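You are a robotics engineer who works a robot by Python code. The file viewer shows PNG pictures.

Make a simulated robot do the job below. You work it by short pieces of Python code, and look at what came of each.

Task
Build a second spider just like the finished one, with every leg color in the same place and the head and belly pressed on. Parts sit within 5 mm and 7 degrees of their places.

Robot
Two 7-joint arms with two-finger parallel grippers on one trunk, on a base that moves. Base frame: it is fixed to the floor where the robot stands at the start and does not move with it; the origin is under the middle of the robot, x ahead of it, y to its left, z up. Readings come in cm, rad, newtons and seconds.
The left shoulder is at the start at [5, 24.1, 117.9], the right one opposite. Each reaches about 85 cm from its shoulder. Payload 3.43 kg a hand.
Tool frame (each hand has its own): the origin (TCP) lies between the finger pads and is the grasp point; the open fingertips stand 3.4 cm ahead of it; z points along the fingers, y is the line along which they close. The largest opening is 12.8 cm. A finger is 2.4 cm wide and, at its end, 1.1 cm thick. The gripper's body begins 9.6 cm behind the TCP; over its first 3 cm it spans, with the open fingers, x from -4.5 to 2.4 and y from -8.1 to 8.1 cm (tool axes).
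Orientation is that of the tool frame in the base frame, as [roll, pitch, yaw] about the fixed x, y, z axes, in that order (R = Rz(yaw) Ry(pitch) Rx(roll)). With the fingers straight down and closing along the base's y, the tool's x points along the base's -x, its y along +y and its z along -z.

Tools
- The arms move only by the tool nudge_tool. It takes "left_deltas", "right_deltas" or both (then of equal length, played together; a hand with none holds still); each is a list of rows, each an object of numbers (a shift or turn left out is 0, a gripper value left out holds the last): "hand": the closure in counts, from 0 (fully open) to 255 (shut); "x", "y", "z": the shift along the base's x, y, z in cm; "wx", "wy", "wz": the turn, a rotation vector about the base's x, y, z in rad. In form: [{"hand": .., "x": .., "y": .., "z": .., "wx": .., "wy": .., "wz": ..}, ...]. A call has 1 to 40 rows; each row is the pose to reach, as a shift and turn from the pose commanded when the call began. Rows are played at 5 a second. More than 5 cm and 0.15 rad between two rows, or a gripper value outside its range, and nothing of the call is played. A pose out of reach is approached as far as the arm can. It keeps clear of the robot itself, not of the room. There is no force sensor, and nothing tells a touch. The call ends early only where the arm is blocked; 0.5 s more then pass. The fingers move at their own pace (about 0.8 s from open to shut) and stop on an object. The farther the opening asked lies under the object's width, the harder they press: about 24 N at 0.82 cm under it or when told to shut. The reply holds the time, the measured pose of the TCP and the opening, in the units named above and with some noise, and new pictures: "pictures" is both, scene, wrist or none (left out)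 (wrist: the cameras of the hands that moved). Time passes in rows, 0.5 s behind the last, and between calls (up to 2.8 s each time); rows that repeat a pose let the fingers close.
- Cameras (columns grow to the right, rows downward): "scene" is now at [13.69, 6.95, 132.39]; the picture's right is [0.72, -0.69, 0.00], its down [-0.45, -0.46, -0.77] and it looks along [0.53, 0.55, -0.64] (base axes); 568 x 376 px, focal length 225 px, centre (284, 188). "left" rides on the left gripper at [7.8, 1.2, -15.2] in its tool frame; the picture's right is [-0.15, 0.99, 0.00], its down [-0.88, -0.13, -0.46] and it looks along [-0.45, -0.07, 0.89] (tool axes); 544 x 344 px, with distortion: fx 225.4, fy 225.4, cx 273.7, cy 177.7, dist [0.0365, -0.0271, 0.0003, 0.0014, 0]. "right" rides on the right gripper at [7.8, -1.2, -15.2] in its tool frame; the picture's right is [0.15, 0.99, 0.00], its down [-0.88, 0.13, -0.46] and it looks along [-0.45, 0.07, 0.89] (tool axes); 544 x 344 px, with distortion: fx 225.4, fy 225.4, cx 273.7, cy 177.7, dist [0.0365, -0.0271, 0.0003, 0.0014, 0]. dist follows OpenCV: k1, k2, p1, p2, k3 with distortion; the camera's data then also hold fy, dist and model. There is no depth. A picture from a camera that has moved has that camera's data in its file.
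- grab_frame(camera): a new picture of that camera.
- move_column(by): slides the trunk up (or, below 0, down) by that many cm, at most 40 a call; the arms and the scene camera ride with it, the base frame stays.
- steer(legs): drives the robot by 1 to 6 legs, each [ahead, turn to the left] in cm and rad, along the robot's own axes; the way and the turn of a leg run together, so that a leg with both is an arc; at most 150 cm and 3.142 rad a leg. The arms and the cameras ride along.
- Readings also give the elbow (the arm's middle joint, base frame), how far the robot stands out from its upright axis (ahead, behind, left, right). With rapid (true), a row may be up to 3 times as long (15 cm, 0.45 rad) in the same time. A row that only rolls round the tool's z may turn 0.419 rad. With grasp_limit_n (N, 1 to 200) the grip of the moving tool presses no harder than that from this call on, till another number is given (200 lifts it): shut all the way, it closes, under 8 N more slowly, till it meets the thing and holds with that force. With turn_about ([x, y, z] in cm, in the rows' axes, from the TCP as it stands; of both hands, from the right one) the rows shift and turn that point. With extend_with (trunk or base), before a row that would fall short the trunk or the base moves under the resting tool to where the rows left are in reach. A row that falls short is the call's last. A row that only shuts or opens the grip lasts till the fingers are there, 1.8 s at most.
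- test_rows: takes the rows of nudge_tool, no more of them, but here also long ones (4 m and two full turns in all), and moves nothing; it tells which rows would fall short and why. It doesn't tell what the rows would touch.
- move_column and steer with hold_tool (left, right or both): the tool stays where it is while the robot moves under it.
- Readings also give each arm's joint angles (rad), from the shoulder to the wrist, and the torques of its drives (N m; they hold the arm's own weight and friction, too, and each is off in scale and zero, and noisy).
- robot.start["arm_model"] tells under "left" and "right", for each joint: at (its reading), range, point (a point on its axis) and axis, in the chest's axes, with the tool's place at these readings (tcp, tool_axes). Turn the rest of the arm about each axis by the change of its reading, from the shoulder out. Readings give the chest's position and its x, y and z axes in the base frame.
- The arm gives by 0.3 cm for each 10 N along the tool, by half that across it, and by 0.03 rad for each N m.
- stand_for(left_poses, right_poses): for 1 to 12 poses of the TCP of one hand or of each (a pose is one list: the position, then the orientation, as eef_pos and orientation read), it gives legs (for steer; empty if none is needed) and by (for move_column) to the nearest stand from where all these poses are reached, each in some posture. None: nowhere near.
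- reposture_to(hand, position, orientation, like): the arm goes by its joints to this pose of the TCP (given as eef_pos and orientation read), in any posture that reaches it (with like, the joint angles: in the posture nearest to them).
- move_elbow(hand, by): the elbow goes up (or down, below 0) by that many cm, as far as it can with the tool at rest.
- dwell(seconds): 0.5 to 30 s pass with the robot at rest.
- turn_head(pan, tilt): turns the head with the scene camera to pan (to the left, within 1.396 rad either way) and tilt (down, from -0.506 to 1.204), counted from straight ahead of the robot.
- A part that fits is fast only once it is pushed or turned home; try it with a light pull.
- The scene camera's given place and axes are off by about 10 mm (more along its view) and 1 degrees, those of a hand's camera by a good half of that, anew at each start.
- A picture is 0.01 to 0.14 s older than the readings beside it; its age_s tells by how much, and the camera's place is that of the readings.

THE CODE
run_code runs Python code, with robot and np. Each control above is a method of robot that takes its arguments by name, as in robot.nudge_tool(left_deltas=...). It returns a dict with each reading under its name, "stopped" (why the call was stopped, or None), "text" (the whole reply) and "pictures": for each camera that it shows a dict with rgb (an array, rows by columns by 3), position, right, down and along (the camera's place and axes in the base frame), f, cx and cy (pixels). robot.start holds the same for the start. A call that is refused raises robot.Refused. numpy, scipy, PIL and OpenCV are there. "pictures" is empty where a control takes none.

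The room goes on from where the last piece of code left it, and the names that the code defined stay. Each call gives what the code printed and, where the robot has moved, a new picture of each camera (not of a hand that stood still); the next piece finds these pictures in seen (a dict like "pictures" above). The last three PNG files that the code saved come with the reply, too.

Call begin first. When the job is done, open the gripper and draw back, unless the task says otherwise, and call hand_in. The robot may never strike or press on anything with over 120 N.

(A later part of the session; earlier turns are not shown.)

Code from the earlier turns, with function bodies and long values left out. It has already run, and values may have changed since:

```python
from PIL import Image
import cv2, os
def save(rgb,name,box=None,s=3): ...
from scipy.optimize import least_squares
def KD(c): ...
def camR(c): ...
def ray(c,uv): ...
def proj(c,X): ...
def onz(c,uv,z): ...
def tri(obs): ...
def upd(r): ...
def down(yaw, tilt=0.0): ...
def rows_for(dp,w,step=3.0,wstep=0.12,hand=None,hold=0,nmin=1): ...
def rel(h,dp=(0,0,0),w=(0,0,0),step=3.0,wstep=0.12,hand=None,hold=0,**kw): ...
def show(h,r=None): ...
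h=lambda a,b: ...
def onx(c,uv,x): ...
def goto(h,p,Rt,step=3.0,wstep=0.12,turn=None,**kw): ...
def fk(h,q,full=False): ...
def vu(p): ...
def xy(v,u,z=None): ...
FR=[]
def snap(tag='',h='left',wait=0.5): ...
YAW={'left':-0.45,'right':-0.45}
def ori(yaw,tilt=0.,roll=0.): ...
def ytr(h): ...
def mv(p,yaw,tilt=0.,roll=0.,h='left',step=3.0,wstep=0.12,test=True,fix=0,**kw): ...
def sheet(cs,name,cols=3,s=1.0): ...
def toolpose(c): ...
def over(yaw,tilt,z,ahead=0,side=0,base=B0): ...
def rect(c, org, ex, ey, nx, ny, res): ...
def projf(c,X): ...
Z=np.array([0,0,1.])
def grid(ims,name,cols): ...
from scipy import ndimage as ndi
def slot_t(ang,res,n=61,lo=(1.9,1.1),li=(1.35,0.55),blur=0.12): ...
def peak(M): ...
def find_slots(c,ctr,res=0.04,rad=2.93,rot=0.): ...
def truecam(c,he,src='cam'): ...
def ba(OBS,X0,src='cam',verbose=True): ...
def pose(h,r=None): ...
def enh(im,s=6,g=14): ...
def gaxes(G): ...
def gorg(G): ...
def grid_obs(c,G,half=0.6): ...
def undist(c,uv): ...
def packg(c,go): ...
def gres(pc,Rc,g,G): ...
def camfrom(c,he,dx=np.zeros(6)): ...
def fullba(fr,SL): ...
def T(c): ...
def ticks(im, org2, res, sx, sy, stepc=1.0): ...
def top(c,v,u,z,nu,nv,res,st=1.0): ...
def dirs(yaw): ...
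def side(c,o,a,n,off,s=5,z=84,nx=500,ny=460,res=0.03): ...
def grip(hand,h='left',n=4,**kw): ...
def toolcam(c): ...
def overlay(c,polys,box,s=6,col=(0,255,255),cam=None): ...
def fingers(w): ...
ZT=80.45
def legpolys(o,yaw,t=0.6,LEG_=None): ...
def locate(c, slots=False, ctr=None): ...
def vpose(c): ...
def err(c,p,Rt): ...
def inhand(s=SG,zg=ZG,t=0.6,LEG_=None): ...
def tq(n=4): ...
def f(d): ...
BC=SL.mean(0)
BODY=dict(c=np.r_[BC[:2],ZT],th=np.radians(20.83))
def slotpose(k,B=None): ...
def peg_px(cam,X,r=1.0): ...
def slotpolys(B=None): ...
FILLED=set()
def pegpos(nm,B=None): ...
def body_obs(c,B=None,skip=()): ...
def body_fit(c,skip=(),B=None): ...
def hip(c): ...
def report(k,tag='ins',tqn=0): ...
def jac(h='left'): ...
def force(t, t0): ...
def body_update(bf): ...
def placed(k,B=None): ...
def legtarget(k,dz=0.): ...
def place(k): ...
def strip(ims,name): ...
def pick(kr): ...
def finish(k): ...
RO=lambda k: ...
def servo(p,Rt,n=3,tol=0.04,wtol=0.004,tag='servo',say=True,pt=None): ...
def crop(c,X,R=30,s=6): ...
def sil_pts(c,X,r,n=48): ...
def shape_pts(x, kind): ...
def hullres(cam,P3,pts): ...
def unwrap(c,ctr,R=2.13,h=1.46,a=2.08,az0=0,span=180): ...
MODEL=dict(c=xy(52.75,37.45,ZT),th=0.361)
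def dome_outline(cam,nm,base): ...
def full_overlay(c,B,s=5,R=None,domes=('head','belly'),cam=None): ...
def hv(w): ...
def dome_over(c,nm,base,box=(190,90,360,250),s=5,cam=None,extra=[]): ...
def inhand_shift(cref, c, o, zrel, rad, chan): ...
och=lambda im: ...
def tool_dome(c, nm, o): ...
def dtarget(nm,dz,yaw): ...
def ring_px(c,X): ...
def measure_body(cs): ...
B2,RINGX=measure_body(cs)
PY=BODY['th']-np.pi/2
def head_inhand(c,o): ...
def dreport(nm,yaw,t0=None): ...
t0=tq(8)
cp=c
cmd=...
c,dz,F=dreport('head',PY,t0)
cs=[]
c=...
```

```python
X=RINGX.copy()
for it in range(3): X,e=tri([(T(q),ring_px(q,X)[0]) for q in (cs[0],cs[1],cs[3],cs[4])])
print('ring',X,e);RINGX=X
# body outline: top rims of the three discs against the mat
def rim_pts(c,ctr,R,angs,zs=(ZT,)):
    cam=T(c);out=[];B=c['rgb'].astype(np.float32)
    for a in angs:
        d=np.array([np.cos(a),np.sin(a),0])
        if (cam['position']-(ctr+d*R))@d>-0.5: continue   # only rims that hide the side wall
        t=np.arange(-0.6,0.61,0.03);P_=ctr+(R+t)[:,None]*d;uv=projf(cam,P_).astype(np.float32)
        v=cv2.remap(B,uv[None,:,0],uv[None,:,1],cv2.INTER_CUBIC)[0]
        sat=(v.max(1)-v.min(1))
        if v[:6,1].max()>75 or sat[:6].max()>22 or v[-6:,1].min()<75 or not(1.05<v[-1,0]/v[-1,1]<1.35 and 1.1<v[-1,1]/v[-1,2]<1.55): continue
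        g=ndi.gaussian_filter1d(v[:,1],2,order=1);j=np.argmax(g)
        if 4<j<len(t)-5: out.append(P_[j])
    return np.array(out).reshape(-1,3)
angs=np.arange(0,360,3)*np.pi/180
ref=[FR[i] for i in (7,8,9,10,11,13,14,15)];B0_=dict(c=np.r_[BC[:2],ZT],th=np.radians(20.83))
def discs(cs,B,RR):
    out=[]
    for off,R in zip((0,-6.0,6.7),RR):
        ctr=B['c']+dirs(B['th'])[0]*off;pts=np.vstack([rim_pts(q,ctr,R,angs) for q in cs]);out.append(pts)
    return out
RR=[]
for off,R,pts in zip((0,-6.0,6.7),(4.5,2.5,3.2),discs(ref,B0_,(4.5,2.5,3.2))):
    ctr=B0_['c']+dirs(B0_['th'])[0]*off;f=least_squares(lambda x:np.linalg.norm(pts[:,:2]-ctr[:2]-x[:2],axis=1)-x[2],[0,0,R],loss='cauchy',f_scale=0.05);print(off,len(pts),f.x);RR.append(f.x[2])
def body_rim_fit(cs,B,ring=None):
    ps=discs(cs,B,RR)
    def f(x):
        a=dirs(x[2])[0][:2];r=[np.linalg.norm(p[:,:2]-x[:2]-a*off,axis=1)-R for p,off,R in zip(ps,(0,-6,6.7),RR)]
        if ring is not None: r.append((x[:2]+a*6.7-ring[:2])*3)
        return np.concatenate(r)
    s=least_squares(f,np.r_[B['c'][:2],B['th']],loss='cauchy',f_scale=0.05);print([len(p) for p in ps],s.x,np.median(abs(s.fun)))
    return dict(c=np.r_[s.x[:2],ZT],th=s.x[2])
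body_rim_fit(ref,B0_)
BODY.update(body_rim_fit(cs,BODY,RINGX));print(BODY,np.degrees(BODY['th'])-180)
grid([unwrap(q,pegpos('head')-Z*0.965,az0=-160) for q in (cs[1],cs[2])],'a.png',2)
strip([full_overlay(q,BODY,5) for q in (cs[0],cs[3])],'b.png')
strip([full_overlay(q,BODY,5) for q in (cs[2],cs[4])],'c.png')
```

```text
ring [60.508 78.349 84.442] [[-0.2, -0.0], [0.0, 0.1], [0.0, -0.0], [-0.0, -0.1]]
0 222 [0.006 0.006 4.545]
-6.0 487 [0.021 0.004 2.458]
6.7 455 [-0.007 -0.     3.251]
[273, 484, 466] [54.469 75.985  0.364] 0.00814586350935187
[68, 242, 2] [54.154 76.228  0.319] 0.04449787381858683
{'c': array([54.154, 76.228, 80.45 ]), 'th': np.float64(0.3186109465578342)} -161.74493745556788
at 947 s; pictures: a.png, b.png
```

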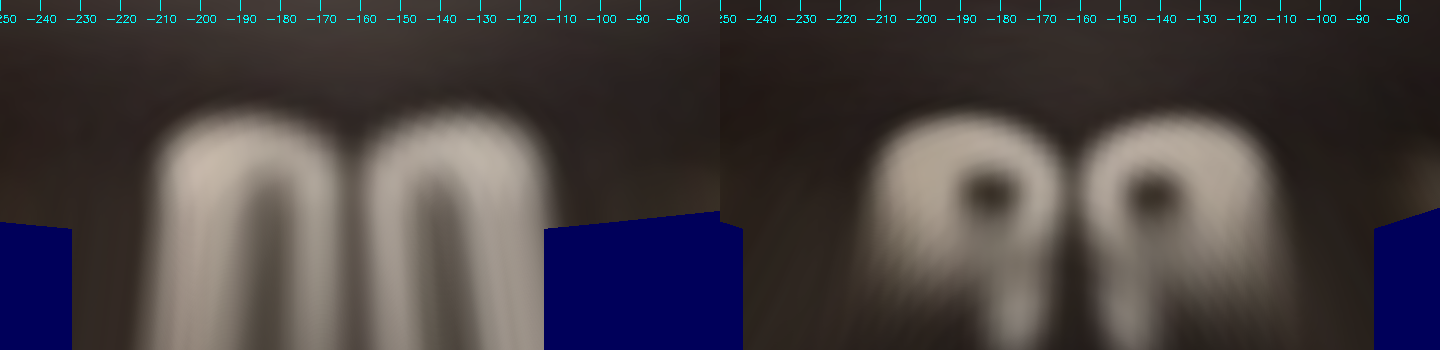

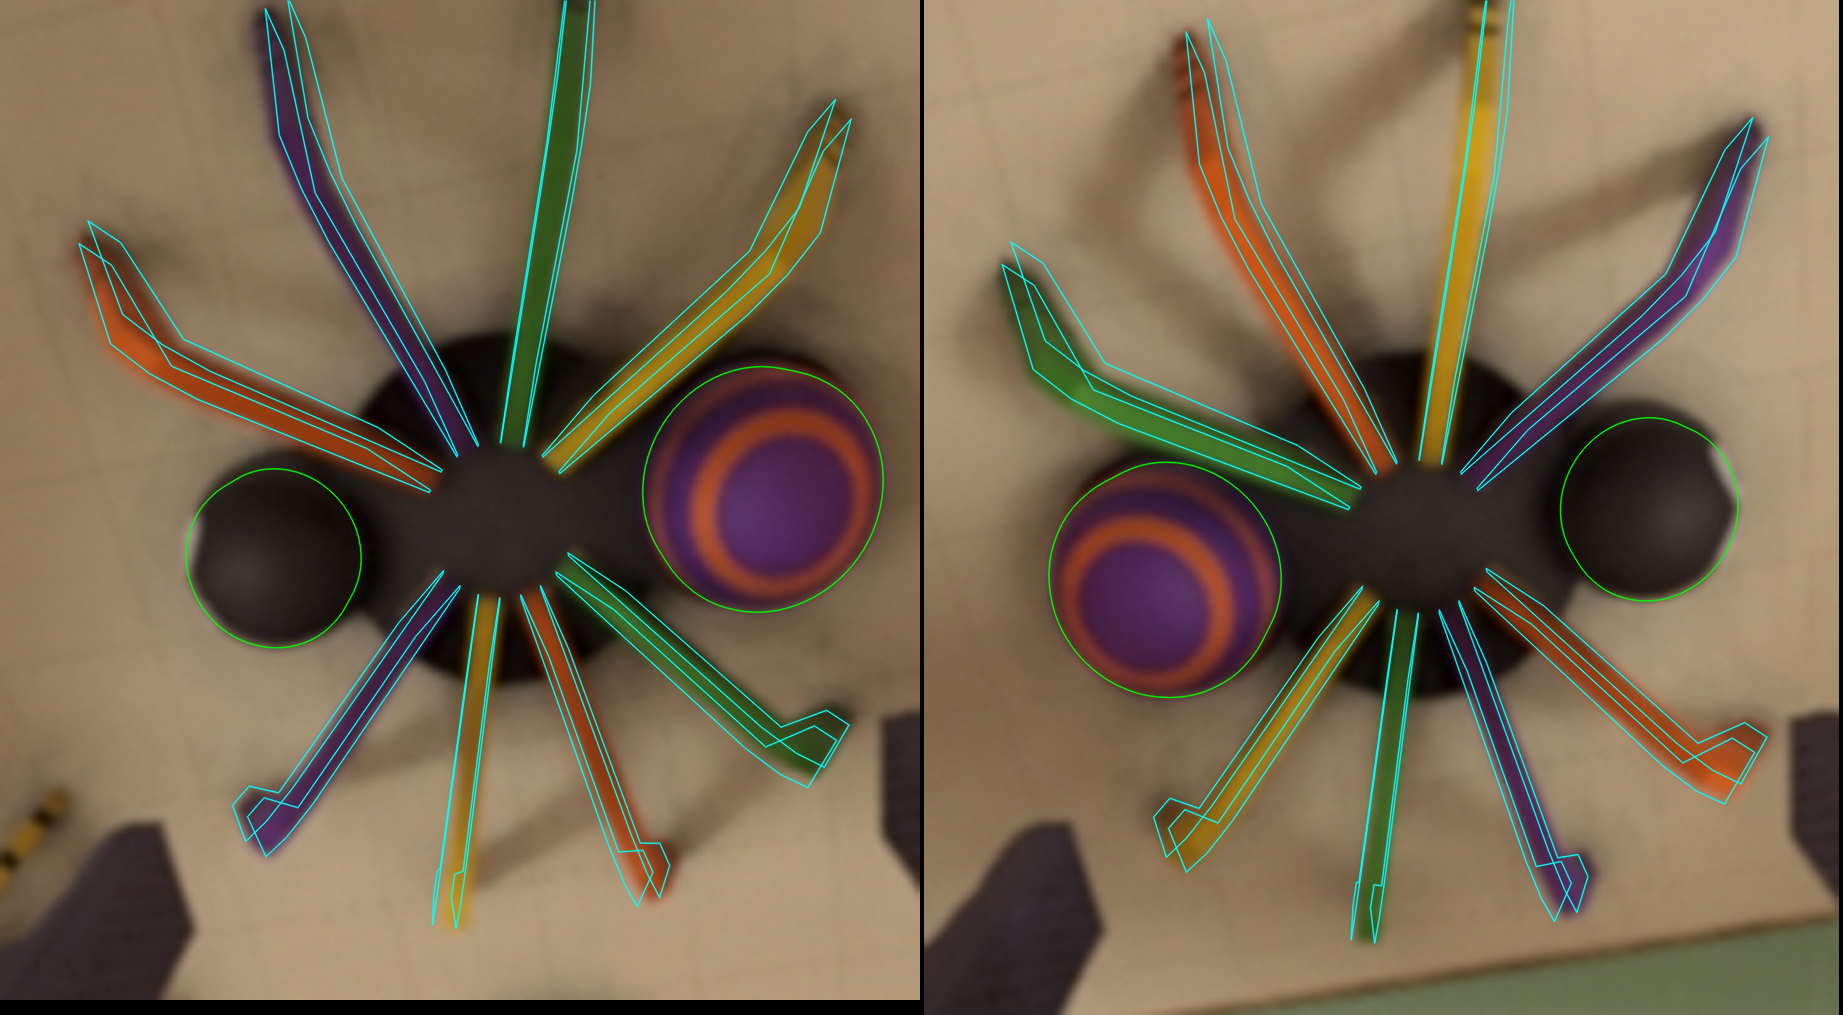

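```python
def regrip(k,test=False):
    o,y=slotpose(k);a,n=dirs(y);tgt=o+a*(3.8-0.18)+Z*(3.9+3.4)
    p0,_=pose('left')
    if p0[2]<94: assert mv(np.r_[p0[:2],95],YAW['left'])
    grip(hv(1.65),n=2)
    assert mv(np.r_[tgt[:2],95],y)
    assert mv(tgt+Z*4.5,y,step=1.5)
    c=servo(tgt+Z*4.5,ori(y),2,tol=0.08,say=False);ims=[overlay(c,placed(k),(235,90,325,250),4)]
    rel('left',(0,0,-4.5),step=0.8)
    c=servo(tgt,ori(y),4,tol=0.06,say=False);dp,w=err(c,tgt,ori(y));print('leg',k,'at',dp,w)
    t0=tq(4);wd=grip(255,n=6);assert 0.4<wd<0.68,wd
    cmd=0
    seq=(-0.3,-0.6,-0.15,-0.05,0.05,0.15,0.25,0.35,-0.45,-0.05) if test else (-0.6,-0.08)
    for goal in seq:
        rel('left',(0,0,goal-cmd),step=0.15,hold=2);cmd=goal
        c=snap();locate(c);F=force(tq(6 if test else 3),t0)
        print('  cmd',cmd,'dz %.2f'%(-err(c,tgt,ori(y))[0][2]+dp[2]),'F',F)
    grip(hv(1.5),n=5)
    rel('left',(0,0,5),step=0.8)
    c=snap('re');locate(c);ims.append(overlay(c,sum([placed(j) for j in range(8)],[]),(150,10,400,250),640/240))
    rel('left',(0,0,2.5))
    return ims
strip(regrip(2,True),'a.png')
```

```text
leg 2 at [-0.016  0.04   0.024] [ 0.001 -0.    -0.001]
  cmd -0.3 dz 0.00 F [-0.73  -0.971 -4.14 ]
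  cmd -0.6 dz 0.00 F [  0.591  -0.856 -10.73 ]
  cmd -0.15 dz 0.00 F [-0.044 -0.232 -2.729]
  cmd -0.05 dz -0.00 F [-0.444 -0.358 -2.181]
  cmd 0.05 dz 0.11 F [-0.175 -0.186  0.52 ]
  cmd 0.15 dz 0.20 F [ 0.245 -0.087 -0.168]
  cmd 0.25 dz 0.28 F [-0.296 -0.246  0.026]
  cmd 0.35 dz 0.38 F [-0.181 -0.314 -0.044]
  cmd -0.45 dz -0.00 F [ 0.139  0.776 -8.065]
  cmd -0.05 dz 0.02 F [ 0.726 -0.194  0.305]
at 1013 s; pictures: scene, left, a.png
```

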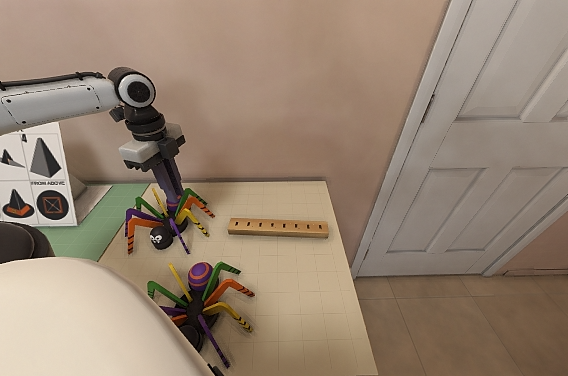

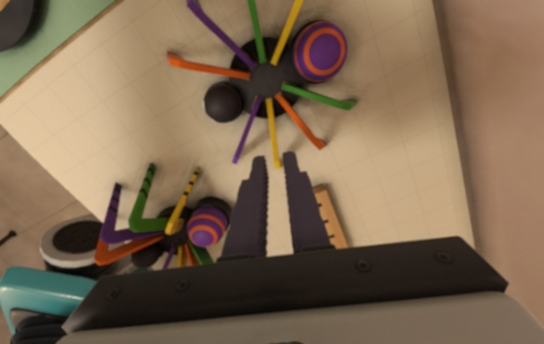

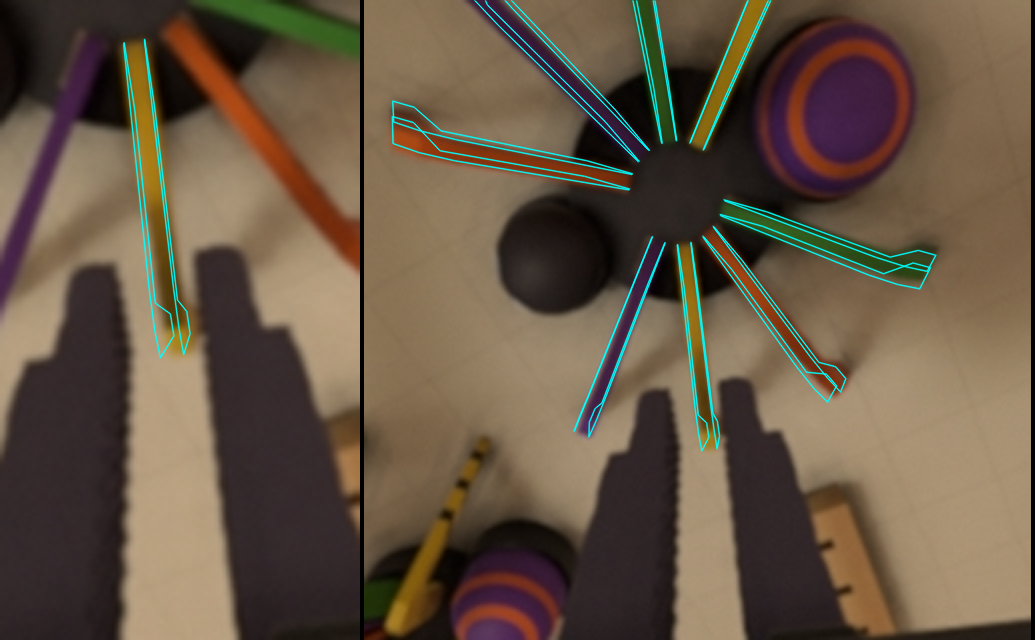

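```python
ims=[]
for k in (1,0): ims+=regrip(k)
strip(ims,'a.png')
ims=[]
for k in (5,4): ims+=regrip(k)
strip(ims,'b.png')
```

```text
leg 1 at [-0.029  0.02  -0.032] [-0.005  0.004  0.003]
  cmd -0.6 dz -0.01 F [  2.785  -0.92  -12.174]
  cmd -0.08 dz -0.01 F [-0.285  0.423 -2.695]
leg 0 at [0.01  0.019 0.027] [-0.001  0.006 -0.003]
  cmd -0.6 dz -0.00 F [-0.548  0.792 -9.298]
  cmd -0.08 dz 0.00 F [-0.6   -0.255 -2.072]
leg 5 at [ 0.018 -0.025  0.076] [0.004 0.    0.003]
  cmd -0.6 dz -0.01 F [-0.88   0.535 -9.787]
  cmd -0.08 dz 0.02 F [-0.949 -0.129  1.155]
leg 4 at [-0.005 -0.025 -0.014] [0.006 0.004 0.003]
  cmd -0.6 dz -0.01 F [ -0.46   -0.338 -12.591]
  cmd -0.08 dz 0.01 F [ 1.031 -1.449 -0.464]
at 1116 s; pictures: scene, left
```

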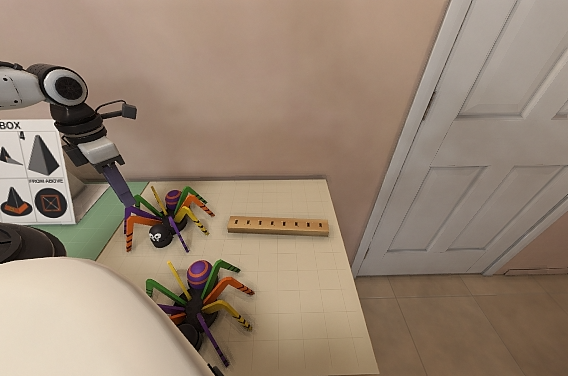

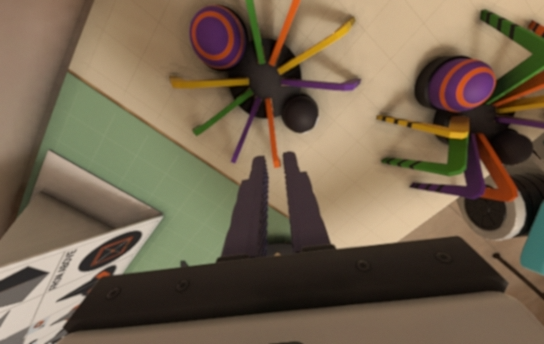

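```python
rel('left',(0,0,4));grip(0)
cs=[]
for d,yaw,ah,tilt in ((0,1.9,3,0),(-1,0.33,1,0),(-4,0.33,0,0.35),(0,PY,3,0),(0,-2.8,3,0)):
    if mv(BODY['c']+dirs(BODY['th'])[0]*d+dirs(yaw)[0]*ah+Z*17,yaw,tilt):
        c=snap('final');locate(c);cs.append(c)
X=RINGX.copy()
for it in range(3): X,e=tri([(T(q),ring_px(q,X)[0]) for q in (cs[0],cs[1],cs[3],cs[4])])
print('ring',X,e);RINGX=X
BODY.update(body_rim_fit(cs,BODY,RINGX))
mv(xy(66,36,100),0.36,-0.4);cm=snap('model');locate(cm)
strip([full_overlay(q,BODY,5) for q in (cs[0],cs[3])],'f1.png')
strip([full_overlay(q,BODY,5) for q in (cs[2],cs[4])],'f2.png')
strip([full_overlay(cs[1],BODY,5),full_overlay(cm,MODEL,5)],'f3.png')
```

```text
ring [60.464 78.364 84.47 ] [[0.1, 0.0], [-0.0, 0.0], [-0.1, 0.1], [-0.1, -0.2]]
[76, 264, 0] [54.14  76.195  0.324] 0.04500737938628463
at 1140 s; pictures: scene, left, f1.png, f3.png
```

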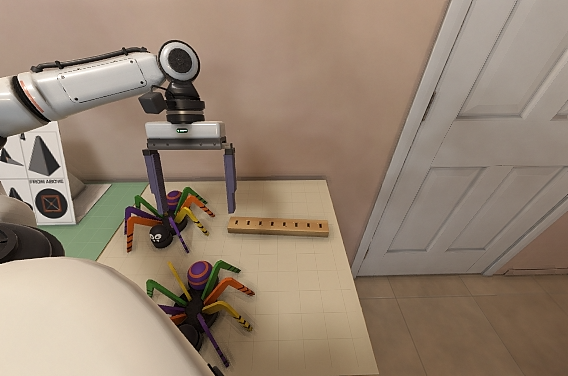

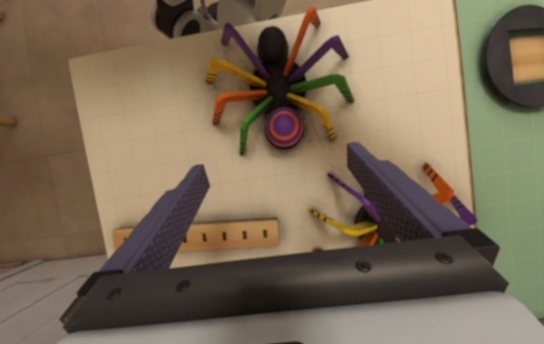

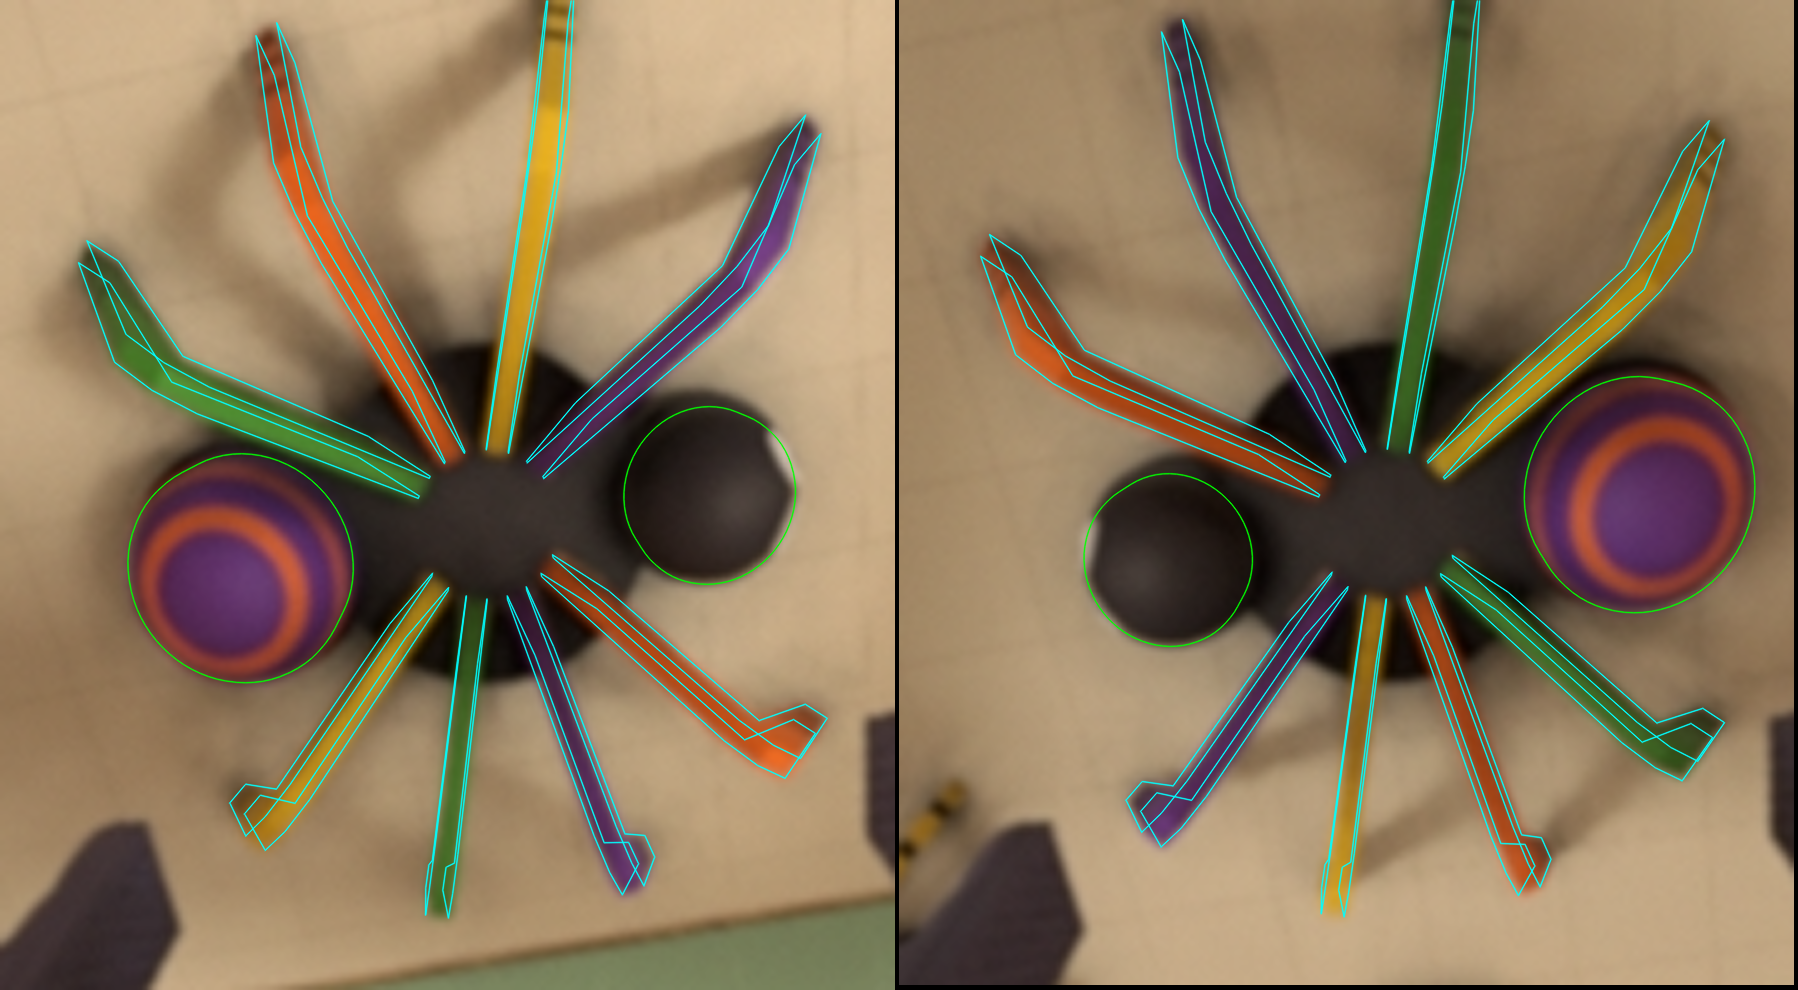

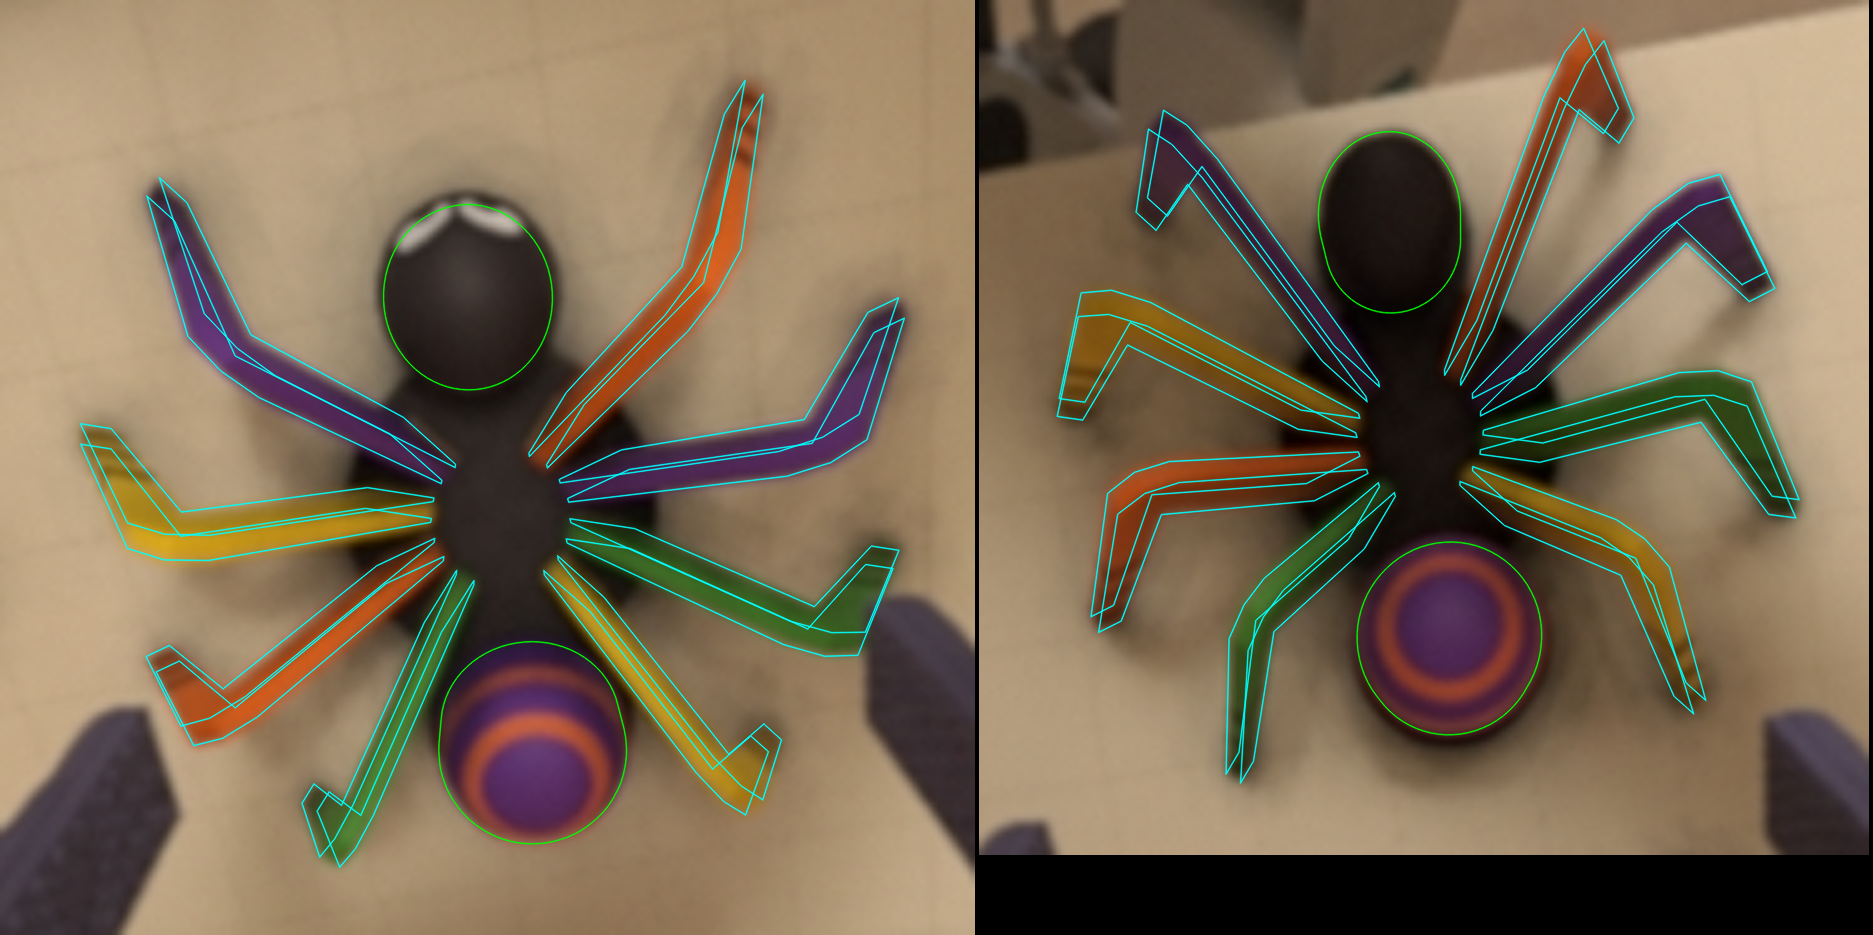

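```python
mv(xy(62,24,110),-0.45);print(grip(0));r=upd(robot.dwell(seconds=2));show('left');show('right')
save(robot.grab_frame(camera='scene')['pictures']['scene']['rgb'],'g.png',(90,160,380,376),4)
```

```text
12.78
left [ 49.1   44.86 109.89] [3.136 0.002 2.695] w 12.78 q [ 1.916  1.26  -1.318  2.135  1.995 -1.993  0.984] elb [43.63, 70.98, 120.72]
right [ 28.33  -2.75 110.21] [ 3.137 -0.003  2.689] w 12.8 q [ 2.009  0.899 -1.45   2.079 -1.089  1.824 -1.881] elb [7.1, -22.47, 125.21]
at 1146 s; pictures: scene, left, g.png
```

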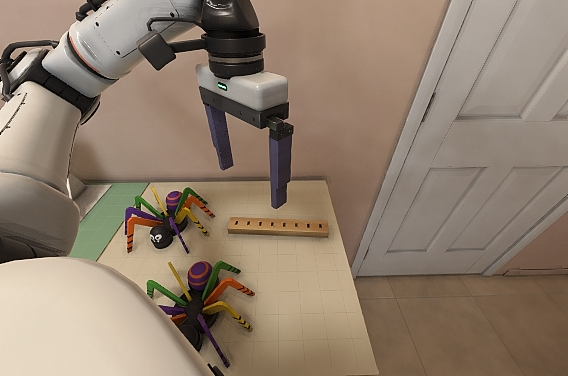

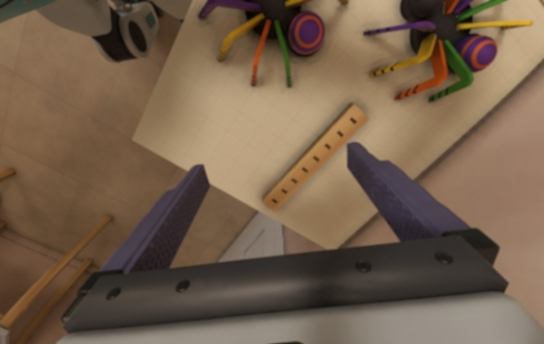

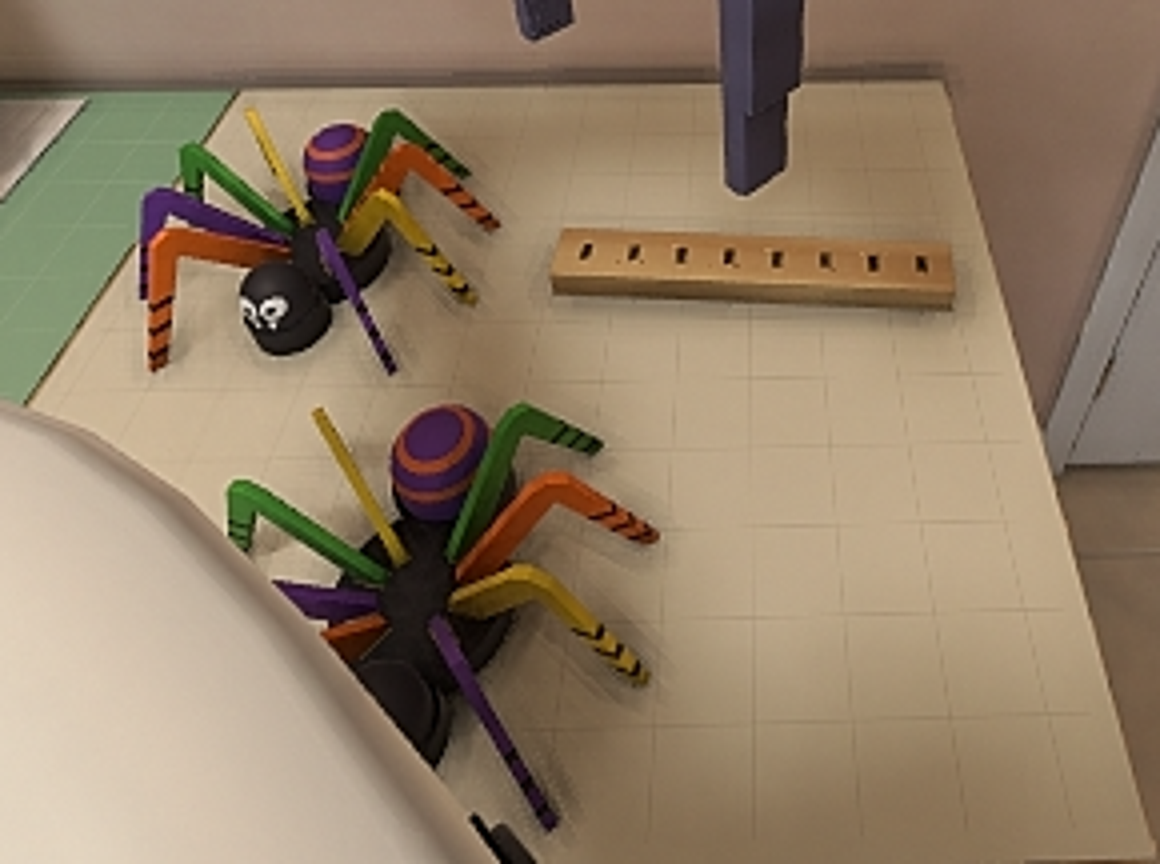

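Request:
hand_in()

```text
Handed in.
```

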